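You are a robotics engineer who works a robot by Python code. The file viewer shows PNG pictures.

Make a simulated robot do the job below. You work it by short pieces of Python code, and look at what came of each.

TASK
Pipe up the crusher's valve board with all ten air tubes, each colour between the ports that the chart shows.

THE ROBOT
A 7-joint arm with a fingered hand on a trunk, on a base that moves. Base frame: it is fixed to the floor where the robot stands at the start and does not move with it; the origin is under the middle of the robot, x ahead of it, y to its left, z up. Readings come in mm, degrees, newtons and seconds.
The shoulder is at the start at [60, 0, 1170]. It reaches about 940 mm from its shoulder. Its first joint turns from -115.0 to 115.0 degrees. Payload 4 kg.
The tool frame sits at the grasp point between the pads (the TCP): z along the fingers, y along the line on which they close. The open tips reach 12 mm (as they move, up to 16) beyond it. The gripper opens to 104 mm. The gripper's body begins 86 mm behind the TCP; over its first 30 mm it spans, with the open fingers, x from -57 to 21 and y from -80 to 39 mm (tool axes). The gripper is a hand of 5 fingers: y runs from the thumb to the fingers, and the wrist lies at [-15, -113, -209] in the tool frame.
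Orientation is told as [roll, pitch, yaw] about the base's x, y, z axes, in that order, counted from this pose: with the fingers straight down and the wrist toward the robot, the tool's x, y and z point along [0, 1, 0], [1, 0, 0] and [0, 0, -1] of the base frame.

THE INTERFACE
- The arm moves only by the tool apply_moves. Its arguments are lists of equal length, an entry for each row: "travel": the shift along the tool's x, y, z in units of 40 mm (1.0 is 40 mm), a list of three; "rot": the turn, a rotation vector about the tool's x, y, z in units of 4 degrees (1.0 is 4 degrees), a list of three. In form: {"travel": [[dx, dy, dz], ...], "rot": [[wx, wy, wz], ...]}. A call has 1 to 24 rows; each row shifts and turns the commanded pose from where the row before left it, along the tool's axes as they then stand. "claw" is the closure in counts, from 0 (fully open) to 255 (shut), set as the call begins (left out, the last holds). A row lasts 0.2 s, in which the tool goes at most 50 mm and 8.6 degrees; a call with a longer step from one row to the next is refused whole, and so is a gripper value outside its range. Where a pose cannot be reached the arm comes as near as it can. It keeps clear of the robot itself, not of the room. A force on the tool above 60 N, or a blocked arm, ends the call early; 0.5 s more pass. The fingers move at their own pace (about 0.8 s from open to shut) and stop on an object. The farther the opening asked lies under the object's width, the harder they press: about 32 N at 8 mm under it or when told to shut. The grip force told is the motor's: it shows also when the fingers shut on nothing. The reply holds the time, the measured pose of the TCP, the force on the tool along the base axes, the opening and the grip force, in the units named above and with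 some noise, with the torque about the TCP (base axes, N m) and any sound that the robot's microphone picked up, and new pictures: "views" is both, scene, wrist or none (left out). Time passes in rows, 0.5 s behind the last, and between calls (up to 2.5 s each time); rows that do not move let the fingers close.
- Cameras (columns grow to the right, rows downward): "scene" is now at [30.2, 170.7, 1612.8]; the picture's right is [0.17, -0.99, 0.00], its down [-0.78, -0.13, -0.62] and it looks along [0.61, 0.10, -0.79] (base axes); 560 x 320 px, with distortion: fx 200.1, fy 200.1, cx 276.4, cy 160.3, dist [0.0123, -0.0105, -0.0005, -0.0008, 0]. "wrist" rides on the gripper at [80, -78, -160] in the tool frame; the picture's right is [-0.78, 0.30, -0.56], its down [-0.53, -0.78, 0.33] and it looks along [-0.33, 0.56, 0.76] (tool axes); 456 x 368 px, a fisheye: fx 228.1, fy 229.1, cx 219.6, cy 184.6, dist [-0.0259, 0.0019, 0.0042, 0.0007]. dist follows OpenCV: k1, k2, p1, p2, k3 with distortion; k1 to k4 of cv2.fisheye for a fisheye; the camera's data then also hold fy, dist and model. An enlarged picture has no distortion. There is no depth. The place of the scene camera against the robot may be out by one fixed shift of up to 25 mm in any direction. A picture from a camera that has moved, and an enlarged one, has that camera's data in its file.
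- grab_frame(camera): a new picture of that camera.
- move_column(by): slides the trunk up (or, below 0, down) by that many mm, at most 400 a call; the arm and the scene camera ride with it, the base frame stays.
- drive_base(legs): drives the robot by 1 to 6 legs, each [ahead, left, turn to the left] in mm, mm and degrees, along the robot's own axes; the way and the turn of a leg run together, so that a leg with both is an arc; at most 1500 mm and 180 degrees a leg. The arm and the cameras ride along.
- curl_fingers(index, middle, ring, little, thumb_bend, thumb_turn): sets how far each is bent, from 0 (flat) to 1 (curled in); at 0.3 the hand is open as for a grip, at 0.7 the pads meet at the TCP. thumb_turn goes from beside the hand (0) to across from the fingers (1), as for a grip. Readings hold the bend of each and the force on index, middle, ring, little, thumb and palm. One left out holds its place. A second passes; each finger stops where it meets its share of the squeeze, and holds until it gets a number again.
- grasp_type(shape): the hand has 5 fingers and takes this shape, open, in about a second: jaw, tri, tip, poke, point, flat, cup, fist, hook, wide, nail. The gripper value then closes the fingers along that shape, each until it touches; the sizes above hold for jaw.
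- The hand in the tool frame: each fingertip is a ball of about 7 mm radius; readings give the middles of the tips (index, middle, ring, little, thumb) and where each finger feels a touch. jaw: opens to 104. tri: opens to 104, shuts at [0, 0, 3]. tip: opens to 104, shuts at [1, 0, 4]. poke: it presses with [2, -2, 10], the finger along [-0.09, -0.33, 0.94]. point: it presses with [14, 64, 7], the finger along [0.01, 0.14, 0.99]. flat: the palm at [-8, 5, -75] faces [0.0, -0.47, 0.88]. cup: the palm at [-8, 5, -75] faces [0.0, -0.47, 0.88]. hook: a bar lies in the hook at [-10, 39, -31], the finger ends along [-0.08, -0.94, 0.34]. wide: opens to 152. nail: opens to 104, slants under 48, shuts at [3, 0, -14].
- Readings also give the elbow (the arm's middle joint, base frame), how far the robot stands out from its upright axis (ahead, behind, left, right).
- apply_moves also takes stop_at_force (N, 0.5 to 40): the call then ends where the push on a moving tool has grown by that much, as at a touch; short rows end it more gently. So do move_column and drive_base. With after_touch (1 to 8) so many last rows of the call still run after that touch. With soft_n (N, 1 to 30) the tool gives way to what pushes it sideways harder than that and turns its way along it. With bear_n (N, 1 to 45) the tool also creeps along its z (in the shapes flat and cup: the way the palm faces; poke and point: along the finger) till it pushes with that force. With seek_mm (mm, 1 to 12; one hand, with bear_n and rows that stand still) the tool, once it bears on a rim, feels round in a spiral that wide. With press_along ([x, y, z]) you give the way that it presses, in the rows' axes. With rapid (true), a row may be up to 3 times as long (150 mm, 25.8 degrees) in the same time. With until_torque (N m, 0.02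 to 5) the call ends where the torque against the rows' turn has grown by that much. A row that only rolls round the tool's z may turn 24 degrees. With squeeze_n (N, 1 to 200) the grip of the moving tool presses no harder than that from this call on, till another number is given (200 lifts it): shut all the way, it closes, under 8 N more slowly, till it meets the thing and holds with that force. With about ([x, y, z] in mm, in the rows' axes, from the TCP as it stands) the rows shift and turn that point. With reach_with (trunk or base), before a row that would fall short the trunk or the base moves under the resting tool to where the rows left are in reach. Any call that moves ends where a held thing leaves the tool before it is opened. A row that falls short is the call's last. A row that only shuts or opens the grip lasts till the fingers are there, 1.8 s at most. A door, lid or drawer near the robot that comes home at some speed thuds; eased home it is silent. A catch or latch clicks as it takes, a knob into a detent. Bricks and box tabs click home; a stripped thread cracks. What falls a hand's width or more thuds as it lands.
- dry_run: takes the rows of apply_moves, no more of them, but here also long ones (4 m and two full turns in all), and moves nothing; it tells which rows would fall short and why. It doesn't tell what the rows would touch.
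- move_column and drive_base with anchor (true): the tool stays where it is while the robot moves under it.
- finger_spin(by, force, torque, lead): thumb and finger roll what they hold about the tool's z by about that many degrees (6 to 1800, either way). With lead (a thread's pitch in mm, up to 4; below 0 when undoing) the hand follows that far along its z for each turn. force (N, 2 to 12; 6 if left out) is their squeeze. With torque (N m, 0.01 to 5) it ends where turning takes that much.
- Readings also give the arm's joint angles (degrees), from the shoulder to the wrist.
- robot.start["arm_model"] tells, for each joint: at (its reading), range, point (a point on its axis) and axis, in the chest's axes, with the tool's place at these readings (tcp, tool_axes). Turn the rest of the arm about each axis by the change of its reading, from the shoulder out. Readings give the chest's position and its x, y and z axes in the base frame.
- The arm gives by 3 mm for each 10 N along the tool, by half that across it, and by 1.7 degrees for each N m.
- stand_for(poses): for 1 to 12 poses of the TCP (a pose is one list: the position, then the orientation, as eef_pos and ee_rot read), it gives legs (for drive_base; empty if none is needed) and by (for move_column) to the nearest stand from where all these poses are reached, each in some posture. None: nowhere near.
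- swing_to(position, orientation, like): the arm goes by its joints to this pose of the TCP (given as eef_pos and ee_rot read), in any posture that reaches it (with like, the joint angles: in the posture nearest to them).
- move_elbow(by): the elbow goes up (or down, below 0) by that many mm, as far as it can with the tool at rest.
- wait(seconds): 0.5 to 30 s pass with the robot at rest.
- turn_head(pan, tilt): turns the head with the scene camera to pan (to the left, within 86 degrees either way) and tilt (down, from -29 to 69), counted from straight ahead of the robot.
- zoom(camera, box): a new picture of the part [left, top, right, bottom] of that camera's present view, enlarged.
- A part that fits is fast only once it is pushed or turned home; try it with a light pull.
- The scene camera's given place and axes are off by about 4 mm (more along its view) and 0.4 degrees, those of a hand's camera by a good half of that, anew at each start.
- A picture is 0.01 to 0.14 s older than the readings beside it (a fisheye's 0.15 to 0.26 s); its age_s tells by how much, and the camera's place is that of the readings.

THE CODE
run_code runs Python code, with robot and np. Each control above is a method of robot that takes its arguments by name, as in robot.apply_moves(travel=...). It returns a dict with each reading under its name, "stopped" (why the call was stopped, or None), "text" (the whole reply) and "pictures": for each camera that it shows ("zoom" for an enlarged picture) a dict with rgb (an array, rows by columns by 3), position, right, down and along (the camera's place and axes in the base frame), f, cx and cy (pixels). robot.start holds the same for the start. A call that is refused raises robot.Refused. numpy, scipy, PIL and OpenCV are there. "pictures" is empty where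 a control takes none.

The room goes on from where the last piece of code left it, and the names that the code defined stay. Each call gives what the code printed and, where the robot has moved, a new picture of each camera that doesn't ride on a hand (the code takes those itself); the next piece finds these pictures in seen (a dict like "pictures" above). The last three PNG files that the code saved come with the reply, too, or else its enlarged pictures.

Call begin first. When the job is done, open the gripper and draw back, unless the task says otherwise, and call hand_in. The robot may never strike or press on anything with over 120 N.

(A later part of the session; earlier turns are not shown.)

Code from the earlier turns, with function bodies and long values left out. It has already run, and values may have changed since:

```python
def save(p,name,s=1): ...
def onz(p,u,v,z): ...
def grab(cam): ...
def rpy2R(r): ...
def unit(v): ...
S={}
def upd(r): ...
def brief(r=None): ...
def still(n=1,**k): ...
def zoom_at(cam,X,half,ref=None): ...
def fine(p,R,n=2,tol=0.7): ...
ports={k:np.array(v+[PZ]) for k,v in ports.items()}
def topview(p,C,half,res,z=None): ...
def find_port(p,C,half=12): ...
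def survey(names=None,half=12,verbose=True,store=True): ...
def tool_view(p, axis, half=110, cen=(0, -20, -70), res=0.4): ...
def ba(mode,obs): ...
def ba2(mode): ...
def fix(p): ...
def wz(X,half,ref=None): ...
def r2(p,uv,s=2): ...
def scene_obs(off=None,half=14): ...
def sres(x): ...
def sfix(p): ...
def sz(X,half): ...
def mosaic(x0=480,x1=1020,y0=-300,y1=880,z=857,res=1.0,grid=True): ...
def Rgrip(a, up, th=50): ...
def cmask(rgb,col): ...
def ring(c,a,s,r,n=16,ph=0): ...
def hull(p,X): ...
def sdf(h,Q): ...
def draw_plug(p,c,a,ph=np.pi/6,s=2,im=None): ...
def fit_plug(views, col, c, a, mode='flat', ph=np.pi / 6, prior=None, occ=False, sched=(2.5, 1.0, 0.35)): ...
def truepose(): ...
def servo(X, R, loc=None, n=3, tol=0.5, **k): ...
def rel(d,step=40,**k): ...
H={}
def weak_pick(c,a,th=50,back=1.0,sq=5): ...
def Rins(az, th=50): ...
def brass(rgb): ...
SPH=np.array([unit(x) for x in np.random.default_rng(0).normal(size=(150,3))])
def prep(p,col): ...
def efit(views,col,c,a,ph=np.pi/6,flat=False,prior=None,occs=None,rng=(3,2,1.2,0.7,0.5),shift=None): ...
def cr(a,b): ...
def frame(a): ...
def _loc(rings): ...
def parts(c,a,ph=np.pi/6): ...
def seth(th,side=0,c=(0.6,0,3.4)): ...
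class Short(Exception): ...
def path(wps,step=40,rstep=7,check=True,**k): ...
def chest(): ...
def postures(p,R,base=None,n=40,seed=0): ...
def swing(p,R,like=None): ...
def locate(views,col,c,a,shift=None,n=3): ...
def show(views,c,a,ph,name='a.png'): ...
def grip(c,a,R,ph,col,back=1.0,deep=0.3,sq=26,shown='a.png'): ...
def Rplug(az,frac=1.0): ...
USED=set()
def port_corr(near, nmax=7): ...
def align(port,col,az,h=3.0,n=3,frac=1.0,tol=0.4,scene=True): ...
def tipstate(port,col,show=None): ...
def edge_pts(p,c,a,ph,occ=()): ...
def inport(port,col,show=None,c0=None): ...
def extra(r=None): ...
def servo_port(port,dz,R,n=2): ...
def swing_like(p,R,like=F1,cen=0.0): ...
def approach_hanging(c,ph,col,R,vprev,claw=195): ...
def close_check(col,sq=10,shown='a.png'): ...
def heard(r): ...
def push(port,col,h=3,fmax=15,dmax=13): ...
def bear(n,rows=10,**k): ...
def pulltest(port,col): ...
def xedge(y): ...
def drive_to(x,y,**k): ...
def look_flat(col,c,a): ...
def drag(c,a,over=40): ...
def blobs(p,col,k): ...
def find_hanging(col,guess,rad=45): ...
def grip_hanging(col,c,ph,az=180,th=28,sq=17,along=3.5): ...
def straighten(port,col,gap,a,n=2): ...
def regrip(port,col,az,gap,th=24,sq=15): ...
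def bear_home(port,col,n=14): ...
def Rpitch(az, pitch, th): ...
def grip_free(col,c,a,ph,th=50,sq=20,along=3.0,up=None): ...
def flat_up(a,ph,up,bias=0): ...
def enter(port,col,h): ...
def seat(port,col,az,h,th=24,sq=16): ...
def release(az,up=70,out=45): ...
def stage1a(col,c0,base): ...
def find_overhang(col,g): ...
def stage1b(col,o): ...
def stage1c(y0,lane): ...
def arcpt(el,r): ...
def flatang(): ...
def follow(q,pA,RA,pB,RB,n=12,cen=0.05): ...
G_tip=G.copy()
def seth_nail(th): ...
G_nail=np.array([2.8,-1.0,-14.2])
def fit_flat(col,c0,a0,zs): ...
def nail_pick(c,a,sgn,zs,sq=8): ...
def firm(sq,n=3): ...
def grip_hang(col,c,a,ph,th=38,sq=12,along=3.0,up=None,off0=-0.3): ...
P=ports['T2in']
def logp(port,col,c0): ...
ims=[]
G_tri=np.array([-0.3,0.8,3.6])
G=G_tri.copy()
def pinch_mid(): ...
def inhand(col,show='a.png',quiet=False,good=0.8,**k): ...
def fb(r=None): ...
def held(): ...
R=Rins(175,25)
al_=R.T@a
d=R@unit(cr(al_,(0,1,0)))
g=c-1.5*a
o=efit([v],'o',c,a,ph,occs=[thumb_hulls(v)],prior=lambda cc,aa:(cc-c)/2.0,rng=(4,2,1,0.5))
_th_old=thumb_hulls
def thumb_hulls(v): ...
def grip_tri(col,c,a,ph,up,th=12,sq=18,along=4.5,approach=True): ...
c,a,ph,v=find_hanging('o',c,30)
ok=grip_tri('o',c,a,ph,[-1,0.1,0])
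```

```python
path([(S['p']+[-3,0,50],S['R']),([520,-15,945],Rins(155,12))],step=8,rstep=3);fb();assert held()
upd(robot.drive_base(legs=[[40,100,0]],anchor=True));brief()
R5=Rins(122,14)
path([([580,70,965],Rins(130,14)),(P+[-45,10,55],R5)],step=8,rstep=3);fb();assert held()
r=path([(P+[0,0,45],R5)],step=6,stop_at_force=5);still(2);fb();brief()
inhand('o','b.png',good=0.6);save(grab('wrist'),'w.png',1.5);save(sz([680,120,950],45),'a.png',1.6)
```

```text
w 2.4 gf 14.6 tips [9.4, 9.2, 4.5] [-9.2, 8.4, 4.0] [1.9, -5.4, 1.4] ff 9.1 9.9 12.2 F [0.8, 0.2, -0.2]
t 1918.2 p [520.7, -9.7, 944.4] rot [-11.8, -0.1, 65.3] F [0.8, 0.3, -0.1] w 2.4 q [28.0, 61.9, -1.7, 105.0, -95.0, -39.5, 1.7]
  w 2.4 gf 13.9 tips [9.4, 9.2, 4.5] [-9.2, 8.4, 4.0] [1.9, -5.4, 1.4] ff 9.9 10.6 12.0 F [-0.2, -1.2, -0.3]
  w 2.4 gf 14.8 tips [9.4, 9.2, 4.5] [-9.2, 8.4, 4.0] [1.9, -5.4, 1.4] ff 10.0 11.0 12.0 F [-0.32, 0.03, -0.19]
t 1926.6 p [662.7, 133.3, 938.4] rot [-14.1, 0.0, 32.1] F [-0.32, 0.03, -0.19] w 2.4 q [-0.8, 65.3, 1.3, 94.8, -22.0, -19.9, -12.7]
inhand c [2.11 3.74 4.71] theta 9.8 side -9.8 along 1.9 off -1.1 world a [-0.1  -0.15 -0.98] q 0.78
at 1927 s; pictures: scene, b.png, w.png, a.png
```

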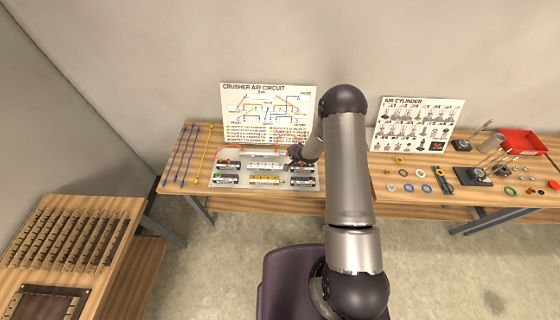

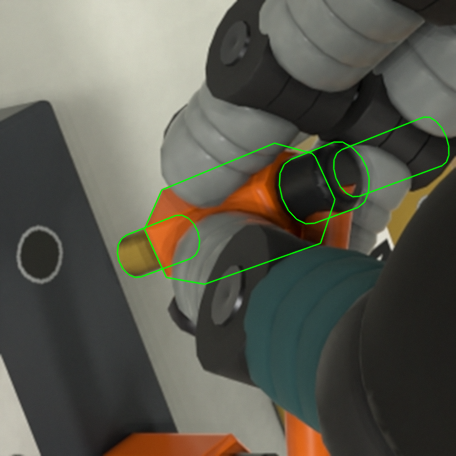

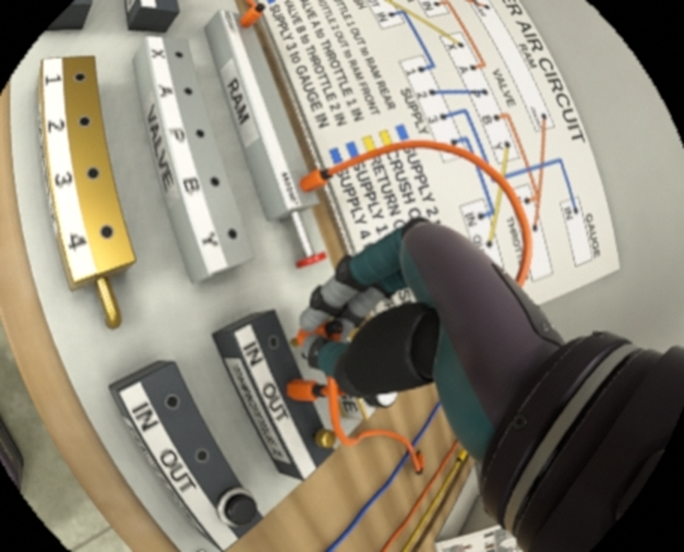

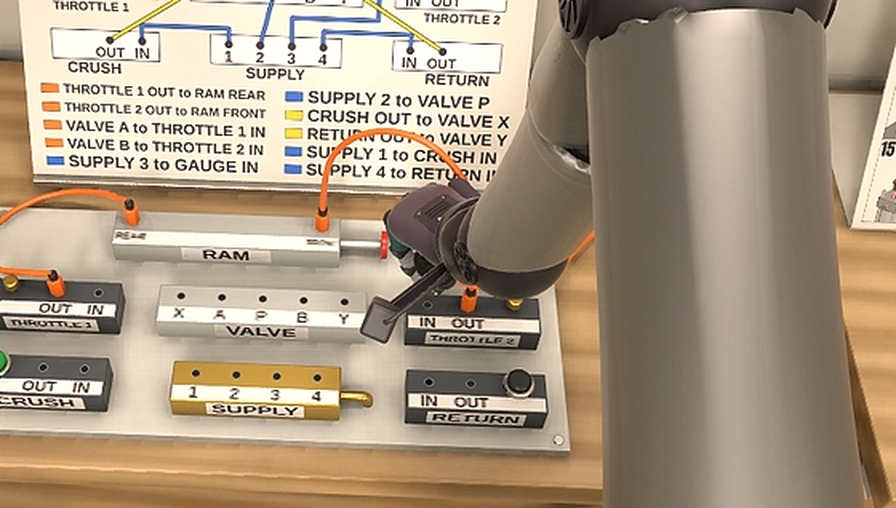

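```python
inhand.__defaults__=('a.png',False,0.6)
e=align('T2in','o',122,h=2.5,scene=False);fb();brief()
def logq(port,col):
    c,a=inhand(col,'b.png',quiet=True);f,ks=port_corr(ports[port],5);tip=f(c+22*a)-ports[port];r=S['r']
    print('  z %.1f'%S['tp'][2],'tip-port',tip,'a',a,'q %.2f along %.1f'%(H['q'],H['along']),'F',r['mean force'],heard(r));return tip,np.array(r['mean force'])
for i in range(7):
    r=rel([0,0,-2],step=2);hh=heard(r);still(2);print(hh,end='');tip,F=logq('T2in','o')
    if F[2]>6:break
fb()
```

```text
tip-port [-0.49 -1.57 19.28] tilt 10.7 th 9.8 side -9.8 q 0.75 corr [-0.09  0.04  0.16] 7
tip-port [-4.66  1.26  2.95] tilt 11.9 th 18.3 side -18.1 q 0.59 corr [-0.15 -0.45 -0.08] 7
tip-port [ 5.57 -0.71  5.01] tilt 12.7 th 7.7 side -10.5 q 0.64 corr [-0.22 -0.6  -0.59] 7
tip-port [-0.38  0.61  4.46] tilt 12.4 th 7.8 side -10.8 q 0.57 corr [-0.69  0.11 -0.06] 7
  w 0.2 gf 12.3 tips [10.1, 7.7, 3.7] [-9.2, 7.6, 4.3] [3.7, -2.2, 1.6] ff 15.0 17.5 10.6 F [-0.22, 0.02, 0.14]
t 1931.8 p [655.2, 133.3, 920.3] rot [-18.1, -18.2, 32.1] F [-0.22, 0.02, 0.14] w 0.2 q [3.3, 73.7, 2.6, 100.3, -17.6, -51.5, -21.0]
[]  z 918.4 tip-port [-5.82  1.83  3.03] a [-0.04  0.03 -1.  ] q 0.48 along 0.0 F [-0.13, 0.35, 0.55] []
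[]  z 918.7 tip-port [-4.88  1.73  2.45] a [-0.01  0.02 -1.  ] q 0.49 along 0.5 F [0.43, -0.4, 4.8] []
[]  z 917.8 tip-port [-4.    1.58  1.89] a [ 0.02  0.01 -1.  ] q 0.50 along 0.7 F [-0.38, -0.77, 8.95] []
  w 0.2 gf 17.7 tips [10.6, 8.0, 4.0] [-8.2, 6.7, 4.4] [5.7, -2.1, 1.0] ff 16.4 23.8 17.5 F [-0.38, -0.77, 8.95]
at 1935 s; pictures: scene, a.png, b.png
```

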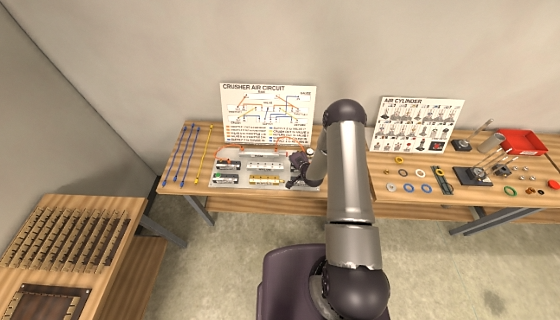

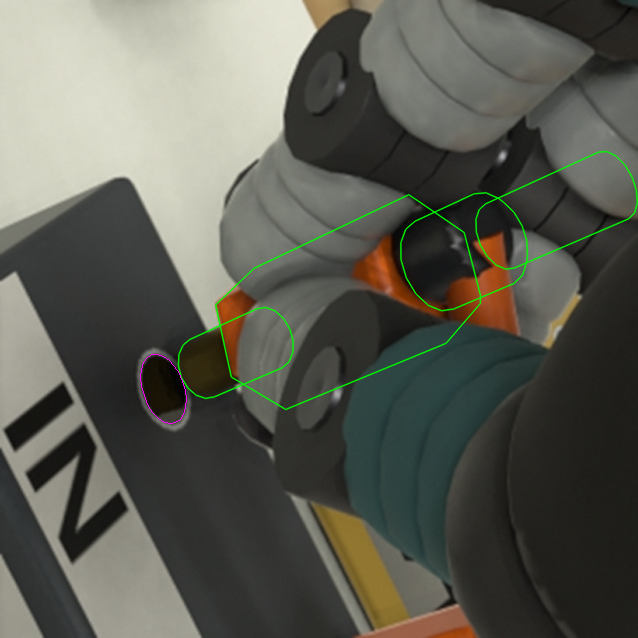

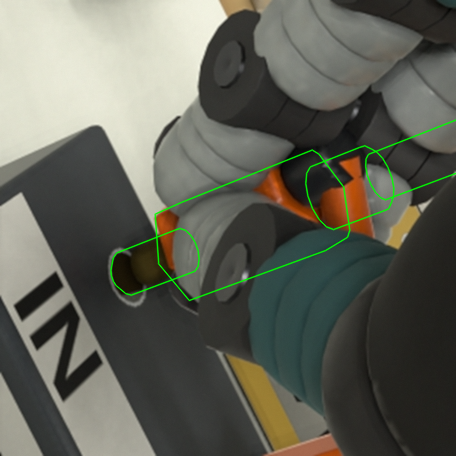

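```python
rel([0,0,4],step=2);rel([2.0,-0.8,0],step=2);still(2);logq('T2in','o')
p0=S['p'].copy()
r=bear(17,12,seek_mm=4);print(extra(),S['p']-p0);fb();logq('T2in','o')
save(sz(ports['T2in']+[0,0,15],10),'a.png',1.3)
```

```text
z 919.0 tip-port [-4.62  1.24  2.07] a [-0.01  0.02 -1.  ] q 0.55 along 0.8 F [-1.69, 0.59, 2.58] []
['the tool went since the first touch: [-6.3, 0.6, -6.0]'] [-5.2 -0.1 -5.8]
  w 0.2 gf 17.9 tips [11.6, 8.9, 4.3] [-8.4, 5.9, 3.3] [4.6, 0.1, 0.0] ff 20.4 25.6 15.7 F [-1.12, 0.06, 6.12]
  z 912.8 tip-port [-6.29  1.95  3.39] a [ 0.18  0.05 -0.98] q 0.48 along -4.9 F [-1.12, 0.06, 6.12] []
at 1954 s; pictures: scene, b.png, a.png
```

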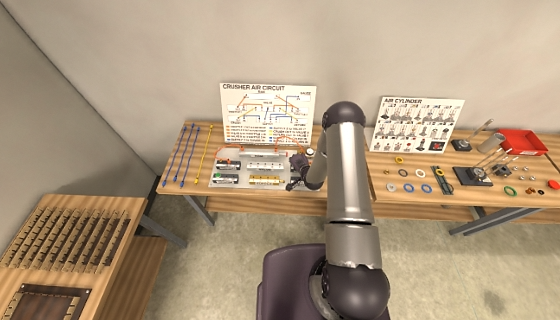

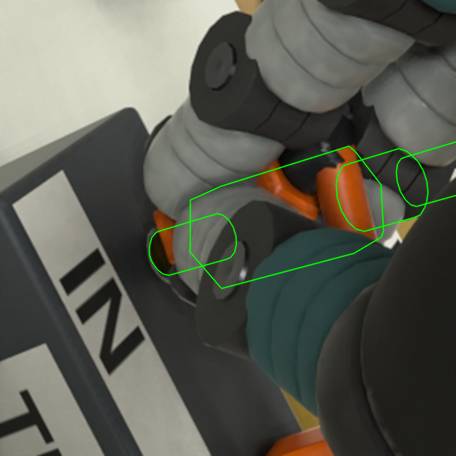

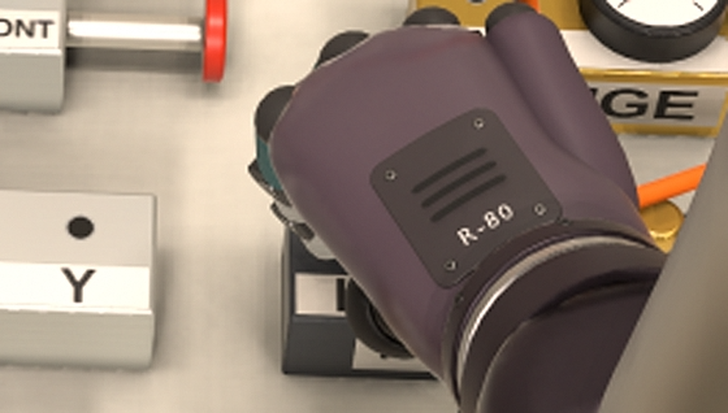

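```python
save(wz(ports['T2in']+[0,0,12],22),'a.png',1.5)
rel([0,0,2.5],step=1.5);still(2);fb()
r=still(4,claw=190);fb();print(heard(r))
v=wz(ports['T2in']+[0,0,15],32);save(v,'b.png',1.5)
```

```text
w 0.2 gf 17.9 tips [11.6, 8.9, 4.3] [-7.8, 4.5, 3.5] [4.6, 0.1, 0.0] ff 19.9 25.6 16.1 F [0.72, -1.41, 5.4]
  w 27.8 gf 0.0 tips [9.4, 21.3, 3.9] [-9.5, 20.1, 3.8] [-0.1, -21.4, 2.8] ff 20.4 20.1 0.0 F [-0.19, -0.28, -0.33]
[]
at 1958 s; pictures: scene, a.png, b.png
```

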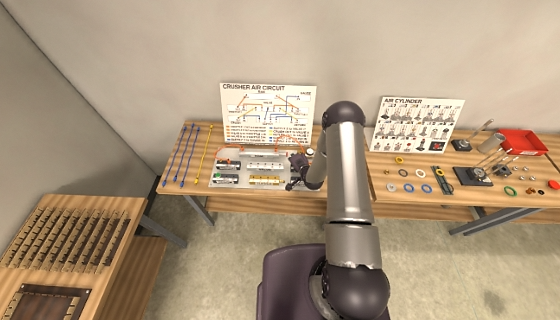

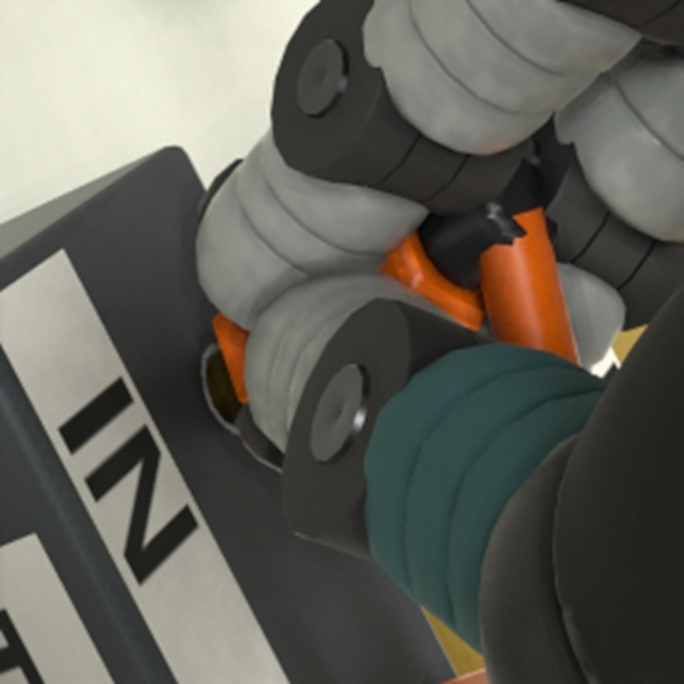

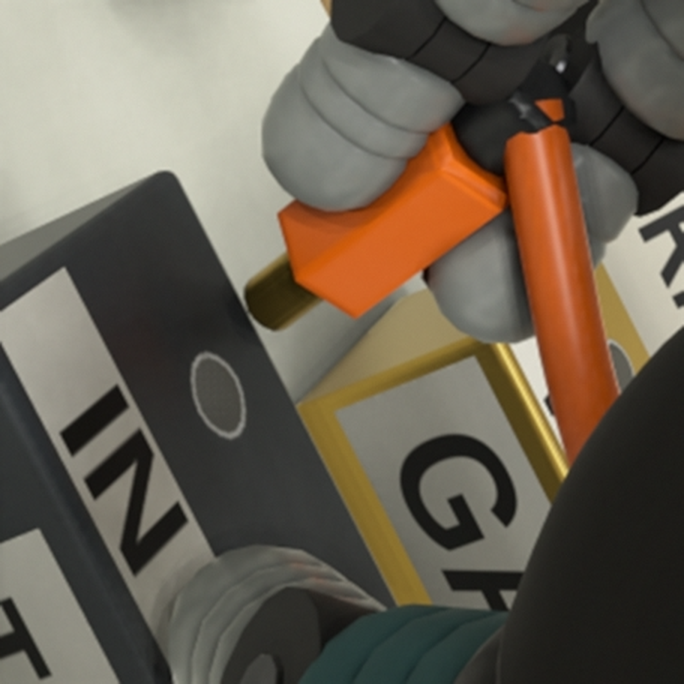

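```python
path([(S['p']+[-8,5,35],S['R']),([590,75,970],Rins(130,14)),([520,-15,945],Rins(160,14))],step=8,rstep=3);fb()
upd(robot.drive_base(legs=[[-40,-100,0]],anchor=True))
R=Rins(178,14);loc=np.array([0,18,2.])
path([(np.array([478,-32,885])-R@loc,R),(np.array([470,-32,841])-R@loc,R)],step=8,rstep=3);still(2);fb();brief()
save(sz([640,-30,860],50),'a.png',1.6);save(grab('wrist'),'w.png',1.5)
```

```text
w 27.0 gf 0.0 tips [9.5, 21.0, 3.9] [-8.7, 19.3, 4.0] [0.4, -20.7, 3.1] ff 45.7 45.2 0.0 F [-0.3, 1.1, 0.4]
  w 27.4 gf 0.1 tips [9.1, 20.5, 3.7] [-8.7, 19.3, 4.0] [-0.2, -21.6, 3.6] ff 0.0 0.0 0.1 F [0.11, -0.03, 0.25]
t 1973.3 p [469.0, -48.5, 843.5] rot [-13.9, -0.1, 88.2] F [0.11, -0.03, 0.25] w 27.4 q [22.6, 78.4, 0.0, 93.7, -102.7, -40.3, -10.1]
at 1974 s; pictures: scene, a.png, w.png
```

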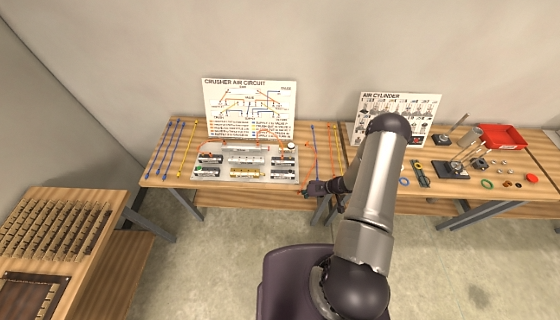

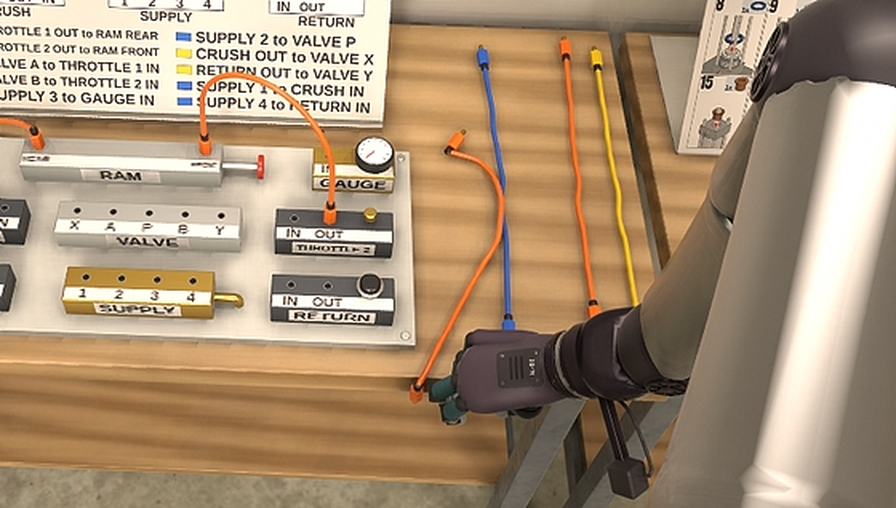

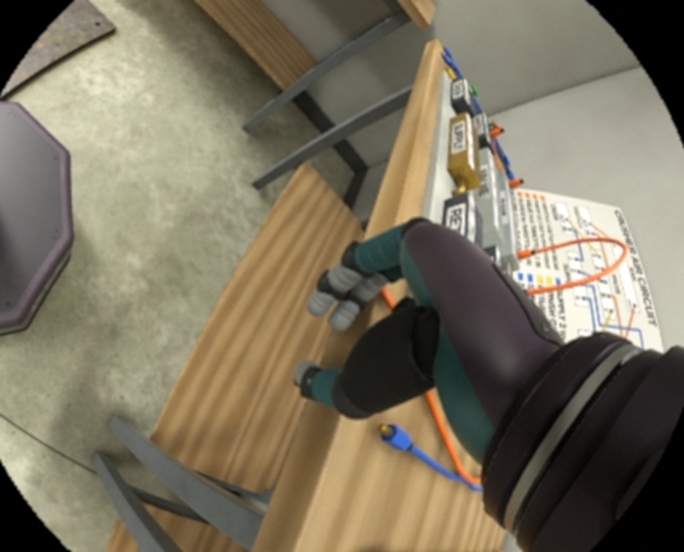

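```python
path([(S['p']+[-35,-10,10],S['R']),([420,-60,950],Rins(180,32))],step=12);upd(robot.wait(seconds=1))
c,a,ph,v=find_hanging('o',[480,0,834],35);print(xedge(c[1])-c[0])
```

```text
plug c [489.98  10.87 834.78] a [-0. -0. -1.] q [0.95 0.92] shift [-0.    0.   -1.03  0.16]
8.57675991123159
at 1981 s; pictures: scene, c.png
```

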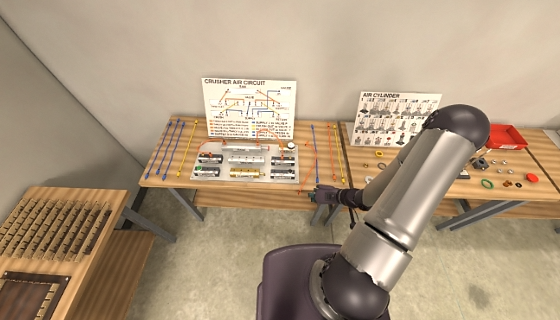

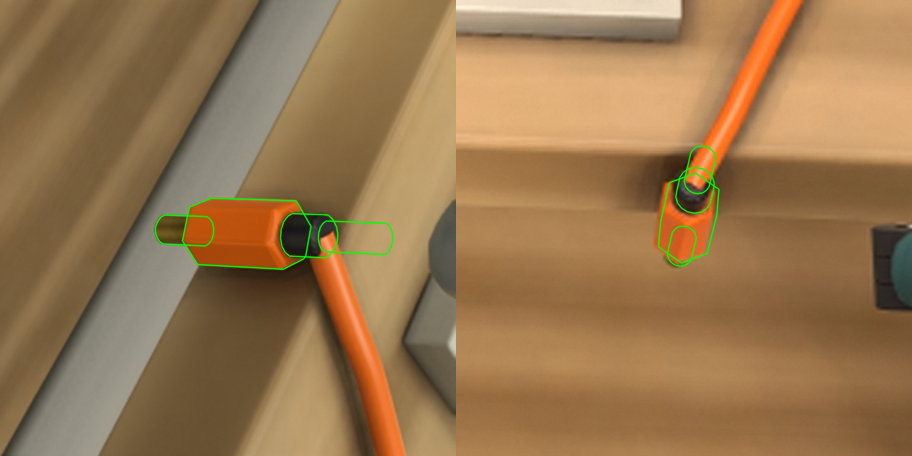

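```python
def shape(s,claw=190):
    global G
    upd(robot.grasp_type(shape=s));still(3,claw=claw);G={'tip':G_tip,'tri':G_tri,'nail':G_nail}[s].copy()
def pull_out(c,to):
    shape('tip',195);R=Rins(182,35);g=c+[-0.8,0,3]
    path([(g+[-30,0,25]-R@G,R)],step=25);servo(g+[-12,0,2],R,n=1,step=12);servo(g,R,step=5);print(S['r']['mean force'])
    still(5,claw=255,squeeze_n=6);fb();rel(np.array(to)-c,step=4);fb();still(4,claw=190)
    path([(S['p']+[-35,0,10],S['R']),([420,to[1]-55,950],Rins(180,32))],step=12)
pull_out(c,[470,0,836]);shape('tri',185)
c,a,ph,v=find_hanging('o',[470,0,834],30);print(xedge(c[1])-c[0])
if xedge(c[1])-c[0]>19:
    ok=grip_tri('o',c,a,ph,[-1,0.1,0],th=12,sq=9,along=5);print(ok)
    for i in range(2): upd(robot.wait(seconds=5));fb();inhand('o','c.png',good=0.6)
```

```text
[-5.82, 0.95, -0.75]
  w 8.8 gf 6.0 tips [1.1, 5.7, 4.3]  [1.9, -16.5, 2.8] ff 5.2 0.0 7.7 F [-3.19, -0.42, -0.03]
  w 7.4 gf 3.0 tips [0.4, 6.9, 3.8]  [0.9, -16.4, 2.9] ff 2.6 0.0 2.7 F [0.0, -0.5, -0.2]
plug c [472.1   -3.09 828.25] a [-0.01 -0.   -1.  ] q [0.78 0.93] shift [0.   0.   0.06 0.22]
25.89287042110027
  open: err [-1.13 -0.67 -1.37] moved [0.78 0.39 1.38] [0.7682947516441345] [0.22, 0.78, 0.33]
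  w 5.6 gf 6.1 tips [8.2, 11.8, 3.8] [-9.1, 8.0, 3.9] [-0.5, -9.4, 3.1] ff 3.1 2.5 4.8 F [-0.07, -0.03, 0.09]
inhand c [1.89 2.28 6.78] theta 13.0 side -3.4 along 3.7 off -1.6 world a [-0.02 -0.07 -1.  ] q 0.85
False
  w 5.4 gf 6.5 tips [7.6, 12.2, 3.8] [-9.1, 8.0, 3.9] [-1.4, -9.0, 3.5] ff 3.8 3.4 4.9 F [-0.12, 0.06, -0.08]
inhand c [0.93 2.36 7.8 ] theta 12.5 side -2.7 along 4.4 off -0.9 world a [-0.01 -0.05 -1.  ] q 0.88
  w 4.6 gf 6.1 tips [7.6, 12.2, 3.8] [-9.1, 8.0, 3.9] [-1.4, -9.0, 3.5] ff 4.4 3.3 5.2 F [-0.23, 0.14, 0.02]
inhand c [1.04 2.46 7.76] theta 12.3 side -1.9 along 4.4 off -1.1 world a [-0.01 -0.04 -1.  ] q 0.91
at 2022 s; pictures: scene, b.png, c.png
```

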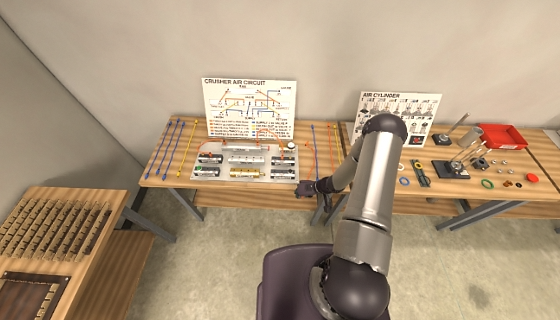

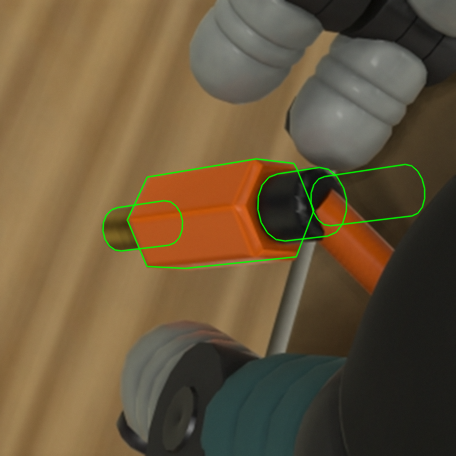

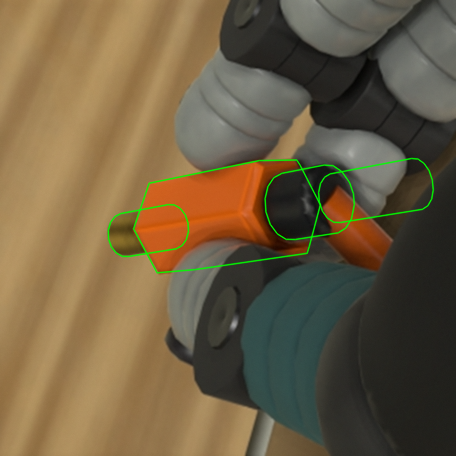

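```python
still(4,squeeze_n=12);upd(robot.wait(seconds=2));fb();inhand('o','c.png')
assert S['r']['finger forces'][4]>4.5 and H['along']>2
path([(S['p']+[-3,0,55],S['R']),([520,0,945],Rins(155,12))],step=8,rstep=3);fb();assert held()
upd(robot.drive_base(legs=[[40,100,0]],anchor=True))
R5=Rins(122,12)
path([([580,75,965],Rins(130,12)),(P+[-45,10,55],R5)],step=8,rstep=3);fb();assert held()
r=path([(P+[0,0,45],R5)],step=6,stop_at_force=5);still(2);fb();brief()
e=align('T2in','o',122,h=3.0,scene=False);fb()
```

```text
w 5.4 gf 8.0 tips [8.4, 11.9, 2.9] [-8.5, 7.9, 2.9] [0.3, -8.9, 2.9] ff 4.9 3.3 6.4 F [-0.05, -0.07, -0.02]
inhand c [1.49 2.34 6.79] theta 11.6 side -0.7 along 4.1 off -0.6 world a [ 0.01 -0.02 -1.  ] q 0.90
  w 5.1 gf 8.8 tips [9.1, 12.7, 4.5] [-8.7, 7.2, 3.3] [-0.2, -7.8, 3.0] ff 4.1 4.0 6.5 F [-0.1, -0.1, -0.5]
  w 5.1 gf 8.8 tips [9.1, 12.7, 4.5] [-8.7, 7.2, 3.3] [-0.2, -7.8, 3.0] ff 4.1 4.4 6.5 F [0.4, 0.1, -0.6]
  w 5.1 gf 8.4 tips [9.1, 12.7, 4.5] [-8.7, 7.2, 3.3] [-0.1, -8.4, 1.7] ff 4.2 4.3 6.2 F [-0.01, 0.06, -0.27]
t 2040.0 p [664.7, 133.1, 936.4] rot [-12.1, -0.4, 31.7] F [-0.01, 0.06, -0.27] w 5.1 q [2.4, 66.1, 3.9, 93.1, -25.5, -18.4, -10.6]
tip-port [ 1.8  -1.49 15.7 ] tilt 5.5 th 9.8 side -5.4 q 0.78 corr [-0.26 -0.35 -0.21] 7
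tip-port [ 0.68 -0.71  4.67] tilt 1.3 th 8.7 side -4.9 q 0.76 corr [ 0.23 -0.51  0.22] 7
tip-port [-1.36  0.06  3.68] tilt 0.2 th 8.9 side -5.0 q 0.74 corr [-0.22  0.16 -0.51] 7
tip-port [-4.82  1.53  3.92] tilt 11.5 th 17.4 side -12.6 q 0.59 corr [0.17 0.43 0.25] 7
  w 5.1 gf 8.1 tips [9.1, 12.7, 4.5] [-8.7, 7.2, 3.3] [-0.1, -8.4, 1.7] ff 4.1 4.2 6.6 F [-0.09, -0.07, -0.3]
at 2044 s; pictures: scene, c.png, a.png
```

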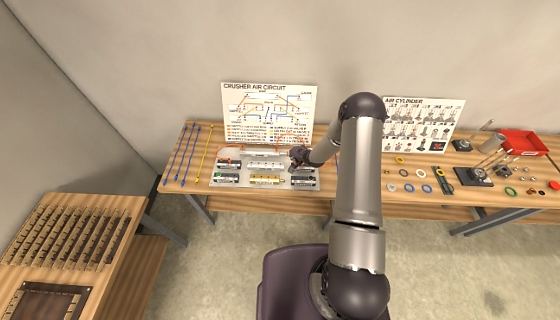

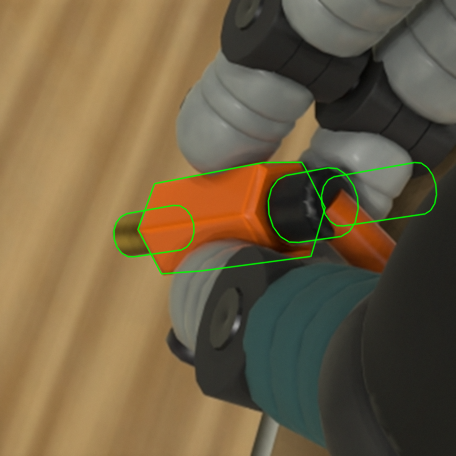

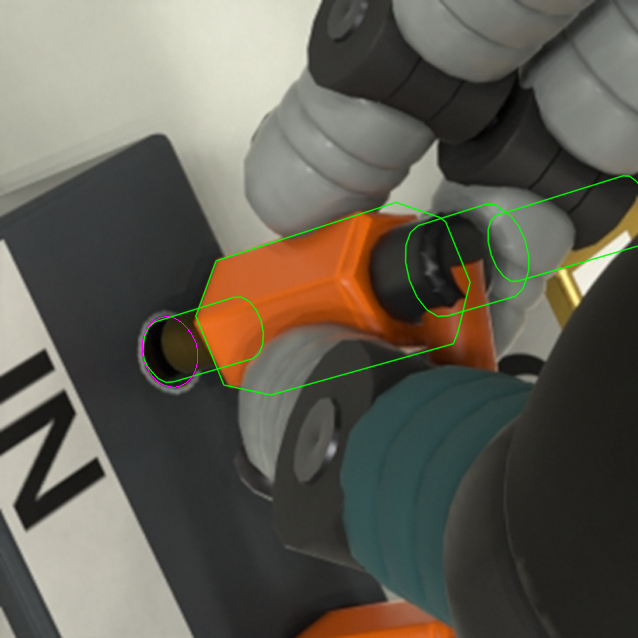

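```python
t=np.radians(8.9);s=np.radians(-5);H.update(a=np.array([np.sin(t)*np.cos(s),np.sin(s),np.cos(t)*np.cos(s)]));ims=[]
z0=truepose()[0][2]
for i in range(7):
    r=rel([0,0,-2],step=2);hh=heard(r);r=still(2);p,Rt=truepose();print('dz %.1f'%(p[2]-z0),r['mean force'],hh,heard(r));fb()
    ims.append(wz(P+[0,0,10],22)['rgb'])
    if r['mean force'][2]>6:break
save(np.hstack([ims[0],ims[len(ims)//2],ims[-1]]),'a.png')
```

```text
dz -0.7 [-0.21, 0.12, -0.1] [] []
  w 5.1 gf 8.2 tips [9.1, 12.7, 4.5] [-8.7, 7.2, 3.3] [-0.1, -8.4, 1.7] ff 4.2 4.2 6.7 F [-0.21, 0.12, -0.1]
dz -3.0 [-0.44, -0.42, 1.62] [] []
  w 5.1 gf 8.6 tips [10.1, 12.3, 4.2] [-8.5, 7.4, 3.4] [1.3, -7.5, 1.8] ff 5.2 6.5 8.9 F [-0.44, -0.42, 1.62]
dz -5.0 [-0.6, -0.73, 2.34] [] []
  w 5.7 gf 12.7 tips [9.6, 12.2, 3.6] [-9.9, 6.5, 3.3] [1.3, -7.5, 1.8] ff 5.3 5.9 11.5 F [-0.6, -0.73, 2.34]
dz -5.9 [-1.83, -0.76, 4.39] [] []
  w 6.3 gf 12.2 tips [9.6, 12.2, 3.6] [-9.9, 6.5, 3.3] [-0.6, -7.1, 1.7] ff 5.2 6.7 12.4 F [-1.83, -0.76, 4.39]
dz -6.9 [-1.93, -0.8, 6.91] [] []
  w 6.4 gf 12.2 tips [9.6, 12.2, 3.6] [-9.9, 6.5, 3.3] [-0.6, -7.1, 1.7] ff 5.4 7.1 13.3 F [-1.93, -0.8, 6.91]
at 2050 s; pictures: scene, a.png
```

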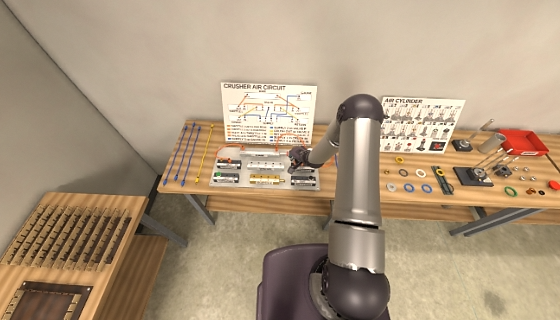

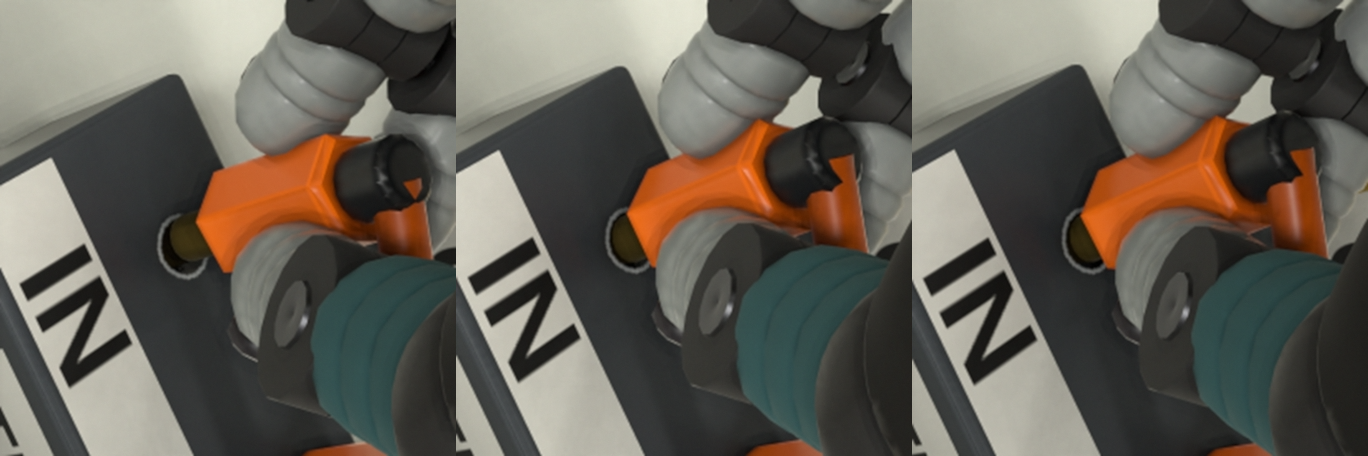

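```python
gap,a=inport('T2in','o','b.png',c0=18.5)
for i in range(3):
    F=np.array(S['r']['mean force']);d=np.clip(F[:2]*0.5,-1,1)
    rel([d[0],d[1],0],step=1);still(3);gap,a=inport('T2in','o','c.png',c0=gap+11);fb()
save(grab('wrist'),'w.png',2)
```

```text
gap 7.5 a [-0.03 -0.08 -1.  ] q 0.66 F [-1.93, -0.8, 6.91] G-axis [-0.85 -3.26  1.08] []
  gap 7.5 a [-0.   -0.05 -1.  ] q 0.69 F [-1.03, 0.64, 5.08] G-axis [-0.66 -3.44  0.87] []
  w 6.4 gf 12.1 tips [9.6, 12.2, 3.6] [-9.9, 6.5, 3.3] [-0.6, -7.1, 1.7] ff 6.3 7.1 12.0 F [-1.03, 0.64, 5.08]
  gap 6.8 a [-0.02 -0.07 -1.  ] q 0.63 F [-0.88, 0.11, 5.53] G-axis [-1.34 -3.19  1.39] []
  w 6.4 gf 12.2 tips [9.6, 12.2, 3.6] [-9.9, 6.5, 3.3] [-0.6, -7.1, 1.7] ff 6.1 7.6 12.0 F [-0.88, 0.11, 5.53]
  gap 6.3 a [ 0.02 -0.06 -1.  ] q 0.62 F [0.16, 0.54, 5.54] G-axis [-1.75 -3.02  1.59] []
  w 6.4 gf 12.2 tips [9.6, 12.2, 3.6] [-9.9, 6.5, 3.3] [-0.6, -7.1, 1.7] ff 6.2 7.7 11.1 F [0.16, 0.54, 5.54]
at 2054 s; pictures: scene, b.png, c.png, w.png
```

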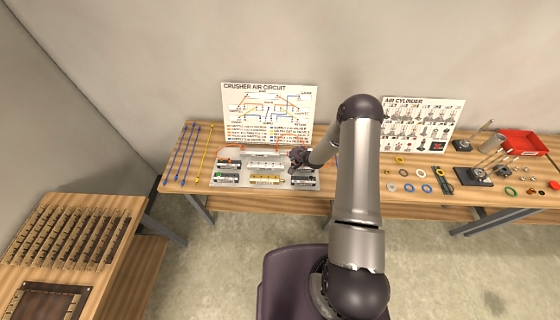

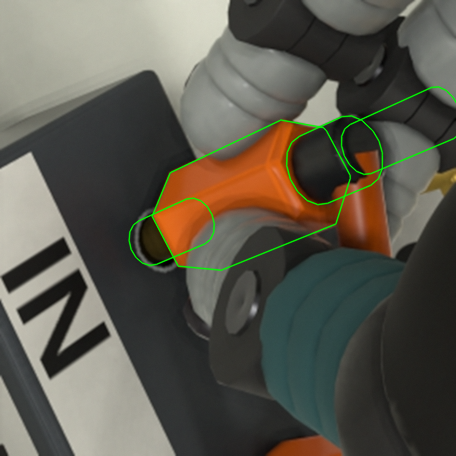

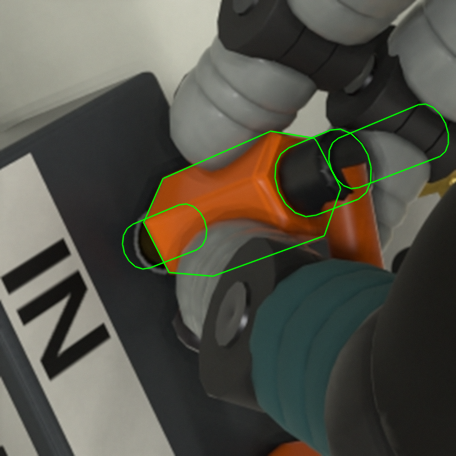

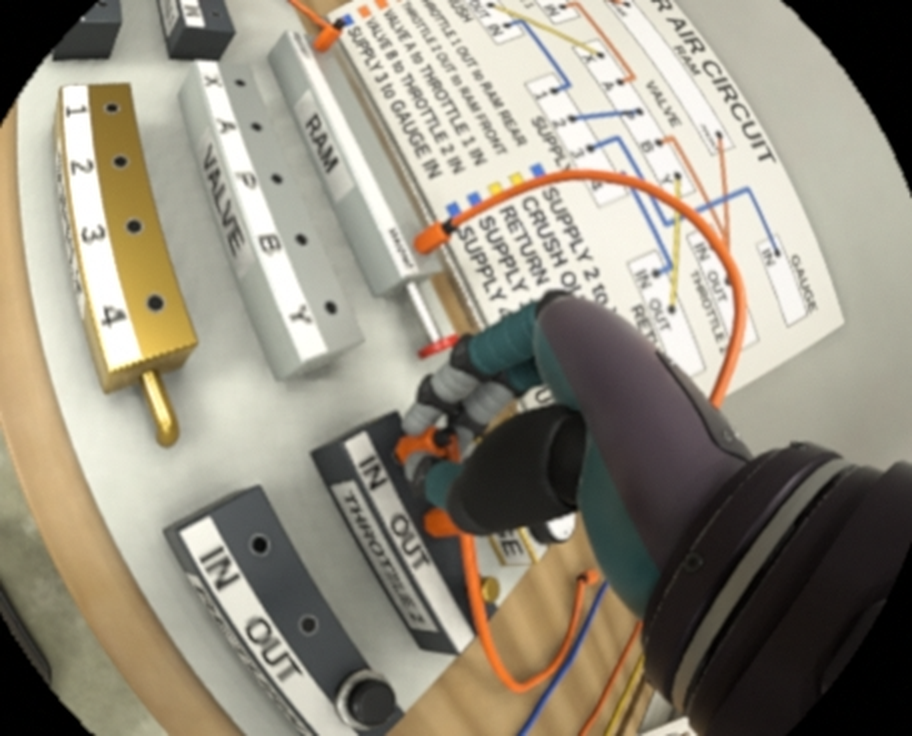

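```python
z0=truepose()[0][2]
for i in range(7):
    r=rel([0,0,-2],step=2);hh=heard(r);print('dz %.1f'%(S['p'][2]-z0),r['contact_force'],hh,r['finger forces'])
    if hh or r['contact_force'][2]>17:break
still(2);gap,a=inport('T2in','o','c.png',c0=13);fb()
```

```text
dz -0.4 [0.1, -0.3, 6.4] [] [6.2, 7.8, 0.0, 0.0, 11.9, 0.1]
dz -0.4 [0.1, -0.5, 8.3] [] [6.1, 8.2, 0.0, 0.1, 12.7, 0.0]
dz -0.8 [-2.5, -0.5, 11.7] [] [6.4, 8.7, 0.0, 0.0, 13.6, 0.0]
dz -1.6 [-0.6, 0.3, 12.4] [] [7.5, 9.1, 0.0, 0.1, 13.5, 0.1]
dz -5.7 [-0.9, -1.3, 11.5] ['heard: snap'] [7.7, 9.6, 0.1, 0.0, 13.6, 0.0]
  gap 0.2 a [ 0.02 -0.02 -1.  ] q 0.75 F [-0.88, -1.44, 12.13] G-axis [-1.57 -2.53  0.76] []
  w 7.5 gf 11.6 tips [8.5, 11.9, 2.9] [-9.9, 6.5, 3.3] [-0.9, -6.8, 2.7] ff 7.7 9.7 13.9 F [-0.88, -1.44, 12.13]
at 2057 s; pictures: scene, c.png
```

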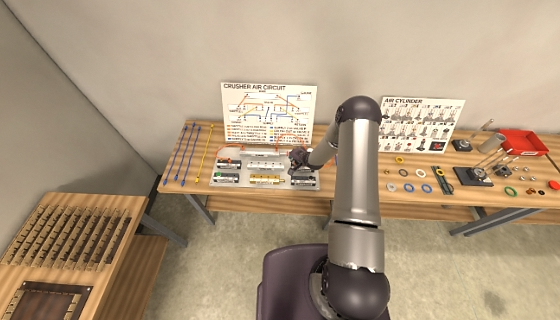

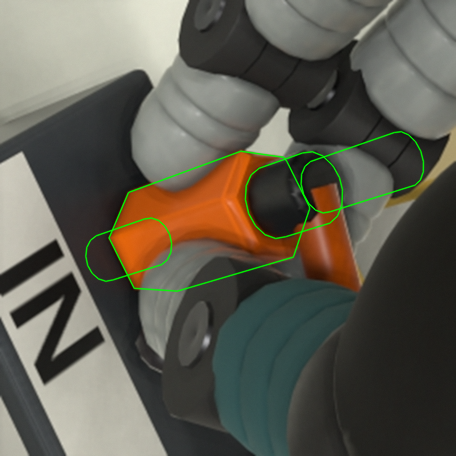

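```python
def pull_tri(port,col):
    F=S['r'].get('mean force',S['r']['contact_force'])[2]
    for i in range(6):
        rel([0,0,float(np.clip((F+4.2)*0.4,0.8,5))],step=2.5);still(2);F=S['r']['mean force'][2]
        if F<-3:break
    gap,a=inport(port,col,'c.png',c0=11.3);return gap
gap=pull_tri('T2in','o');fb()
rel([0,0,-1.2],step=1.2);still(4,claw=190)
e=np.array([np.cos(np.radians(150)),np.sin(np.radians(150)),0])
path([(S['p']+[0,0,22]+3*e,S['R']),(S['p']+[0,0,40]+50*e,S['R']),(S['p']+[-170,60,70],Rins(150,20))],step=8)
USED.add('T2in')
save(grab('wrist'),'w.png',2);save(sz([680,20,880],45),'a.png',1.8)
```

```text
gap -0.1 a [ 0.02 -0.04 -1.  ] q 0.70 F [1.14, -1.81, -3.24] G-axis [-1.77 -3.16  3.29] []
  w 4.5 gf 11.8 tips [8.4, 12.5, 4.0] [-7.5, 7.0, 4.3] [0.3, -7.6, 2.1] ff 7.9 11.7 10.2 F [1.14, -1.81, -3.24]
at 2069 s; pictures: scene, c.png, w.png, a.png
```

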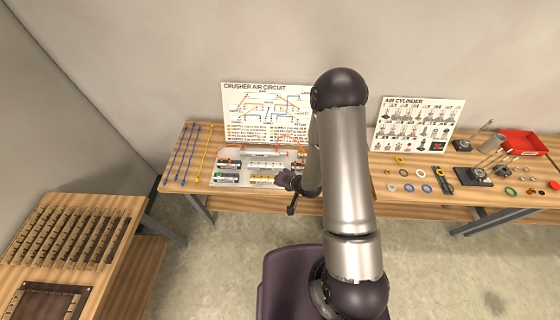

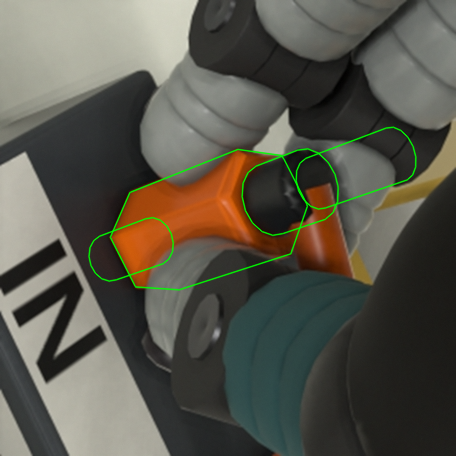

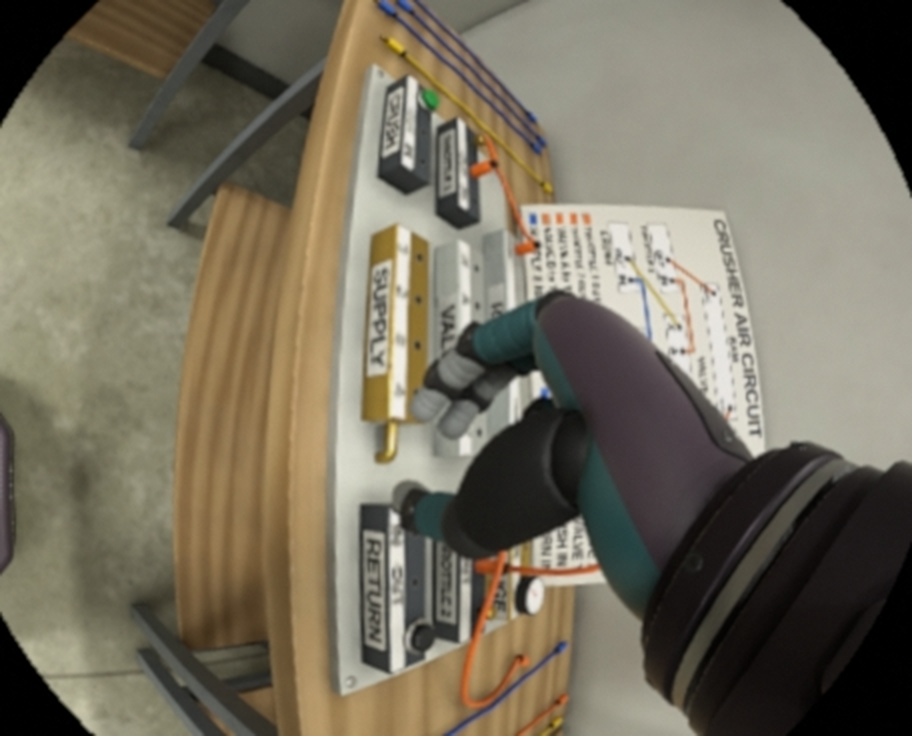

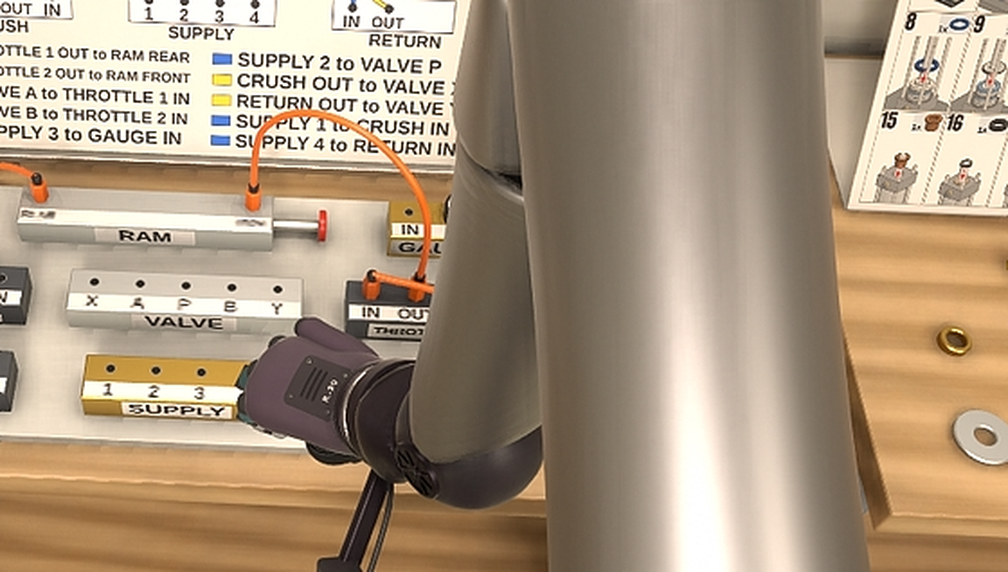

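```python
path([([480,100,1060],Rins(160,10)),([520,-60,1100],rpy2R([0,0,70]))],step=30)
drive_to(130,60);shape('nail',190)
path([([720,-70,1050],rpy2R([0,0,70]))],step=30);still(2);brief()
v=wz([740,-50,856],75);save(v,'a.png',1.5)
print([(onz(v,*b,856).round(),n) for b,n in blobs(v,'o',11)])
```

```text
t 2079.5 p [718.1, -69.0, 1048.8] rot [0.1, -0.1, 70.3] F [-0.49, 0.05, 0.09] w 25.8 q [19.5, 61.6, -10.6, 71.7, -126.7, -64.4, 53.1]
[(array([655.,  44., 856.]), np.int32(9)), (array([655.,  38., 856.]), np.int32(5)), (array([662., -11., 856.]), np.int32(51)), (array([667., -33., 856.]), np.int32(14)), (array([669., -38., 856.]), np.int32(2)), (array([670., -41., 856.]), np.int32(2)), (array([671., -43., 856.]), np.int32(1)), (array([672., -44., 856.]), np.int32(1)), (array([673., -46., 856.]), np.int32(1)), (array([673., -47., 856.]), np.int32(1)), (array([674., -48., 856.]), np.int32(1)), (array([675., -49., 856.]), np.int32(1)), (array([676., -50., 856.]), np.int32(1)), (array([677., -52., 856.]), np.int32(1)), (array([678., -53., 856.]), np.int32(1)), (array([679., -54., 856.]), np.int32(1)), (array([681., -56., 856.]), np.int32(2)), (array([695., -69., 856.]), np.int32(61)), (array([810., -65., 856.]), np.int32(122)), (array([713., -81., 856.]), np.int32(10)), (array([717., -83., 856.]), np.int32(1)), (array([719., -83., 856.]), np.int32(1)), (array([726., -85., 856.]), np.int32(20)), (array([734., -87., 856.]), np.int32(3)), (array([737., -87., 856.]), np.int32(3)), (array([739., -88., 856.]), np.int32(3)), (array([764., -86., 856.]), np.int32(1)), (array([743., -88., 856.]), np.int32(1)), (array([ 702., -182.,  856.]), np.int32(1277))]
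at 2080 s; pictures: scene, a.png
```

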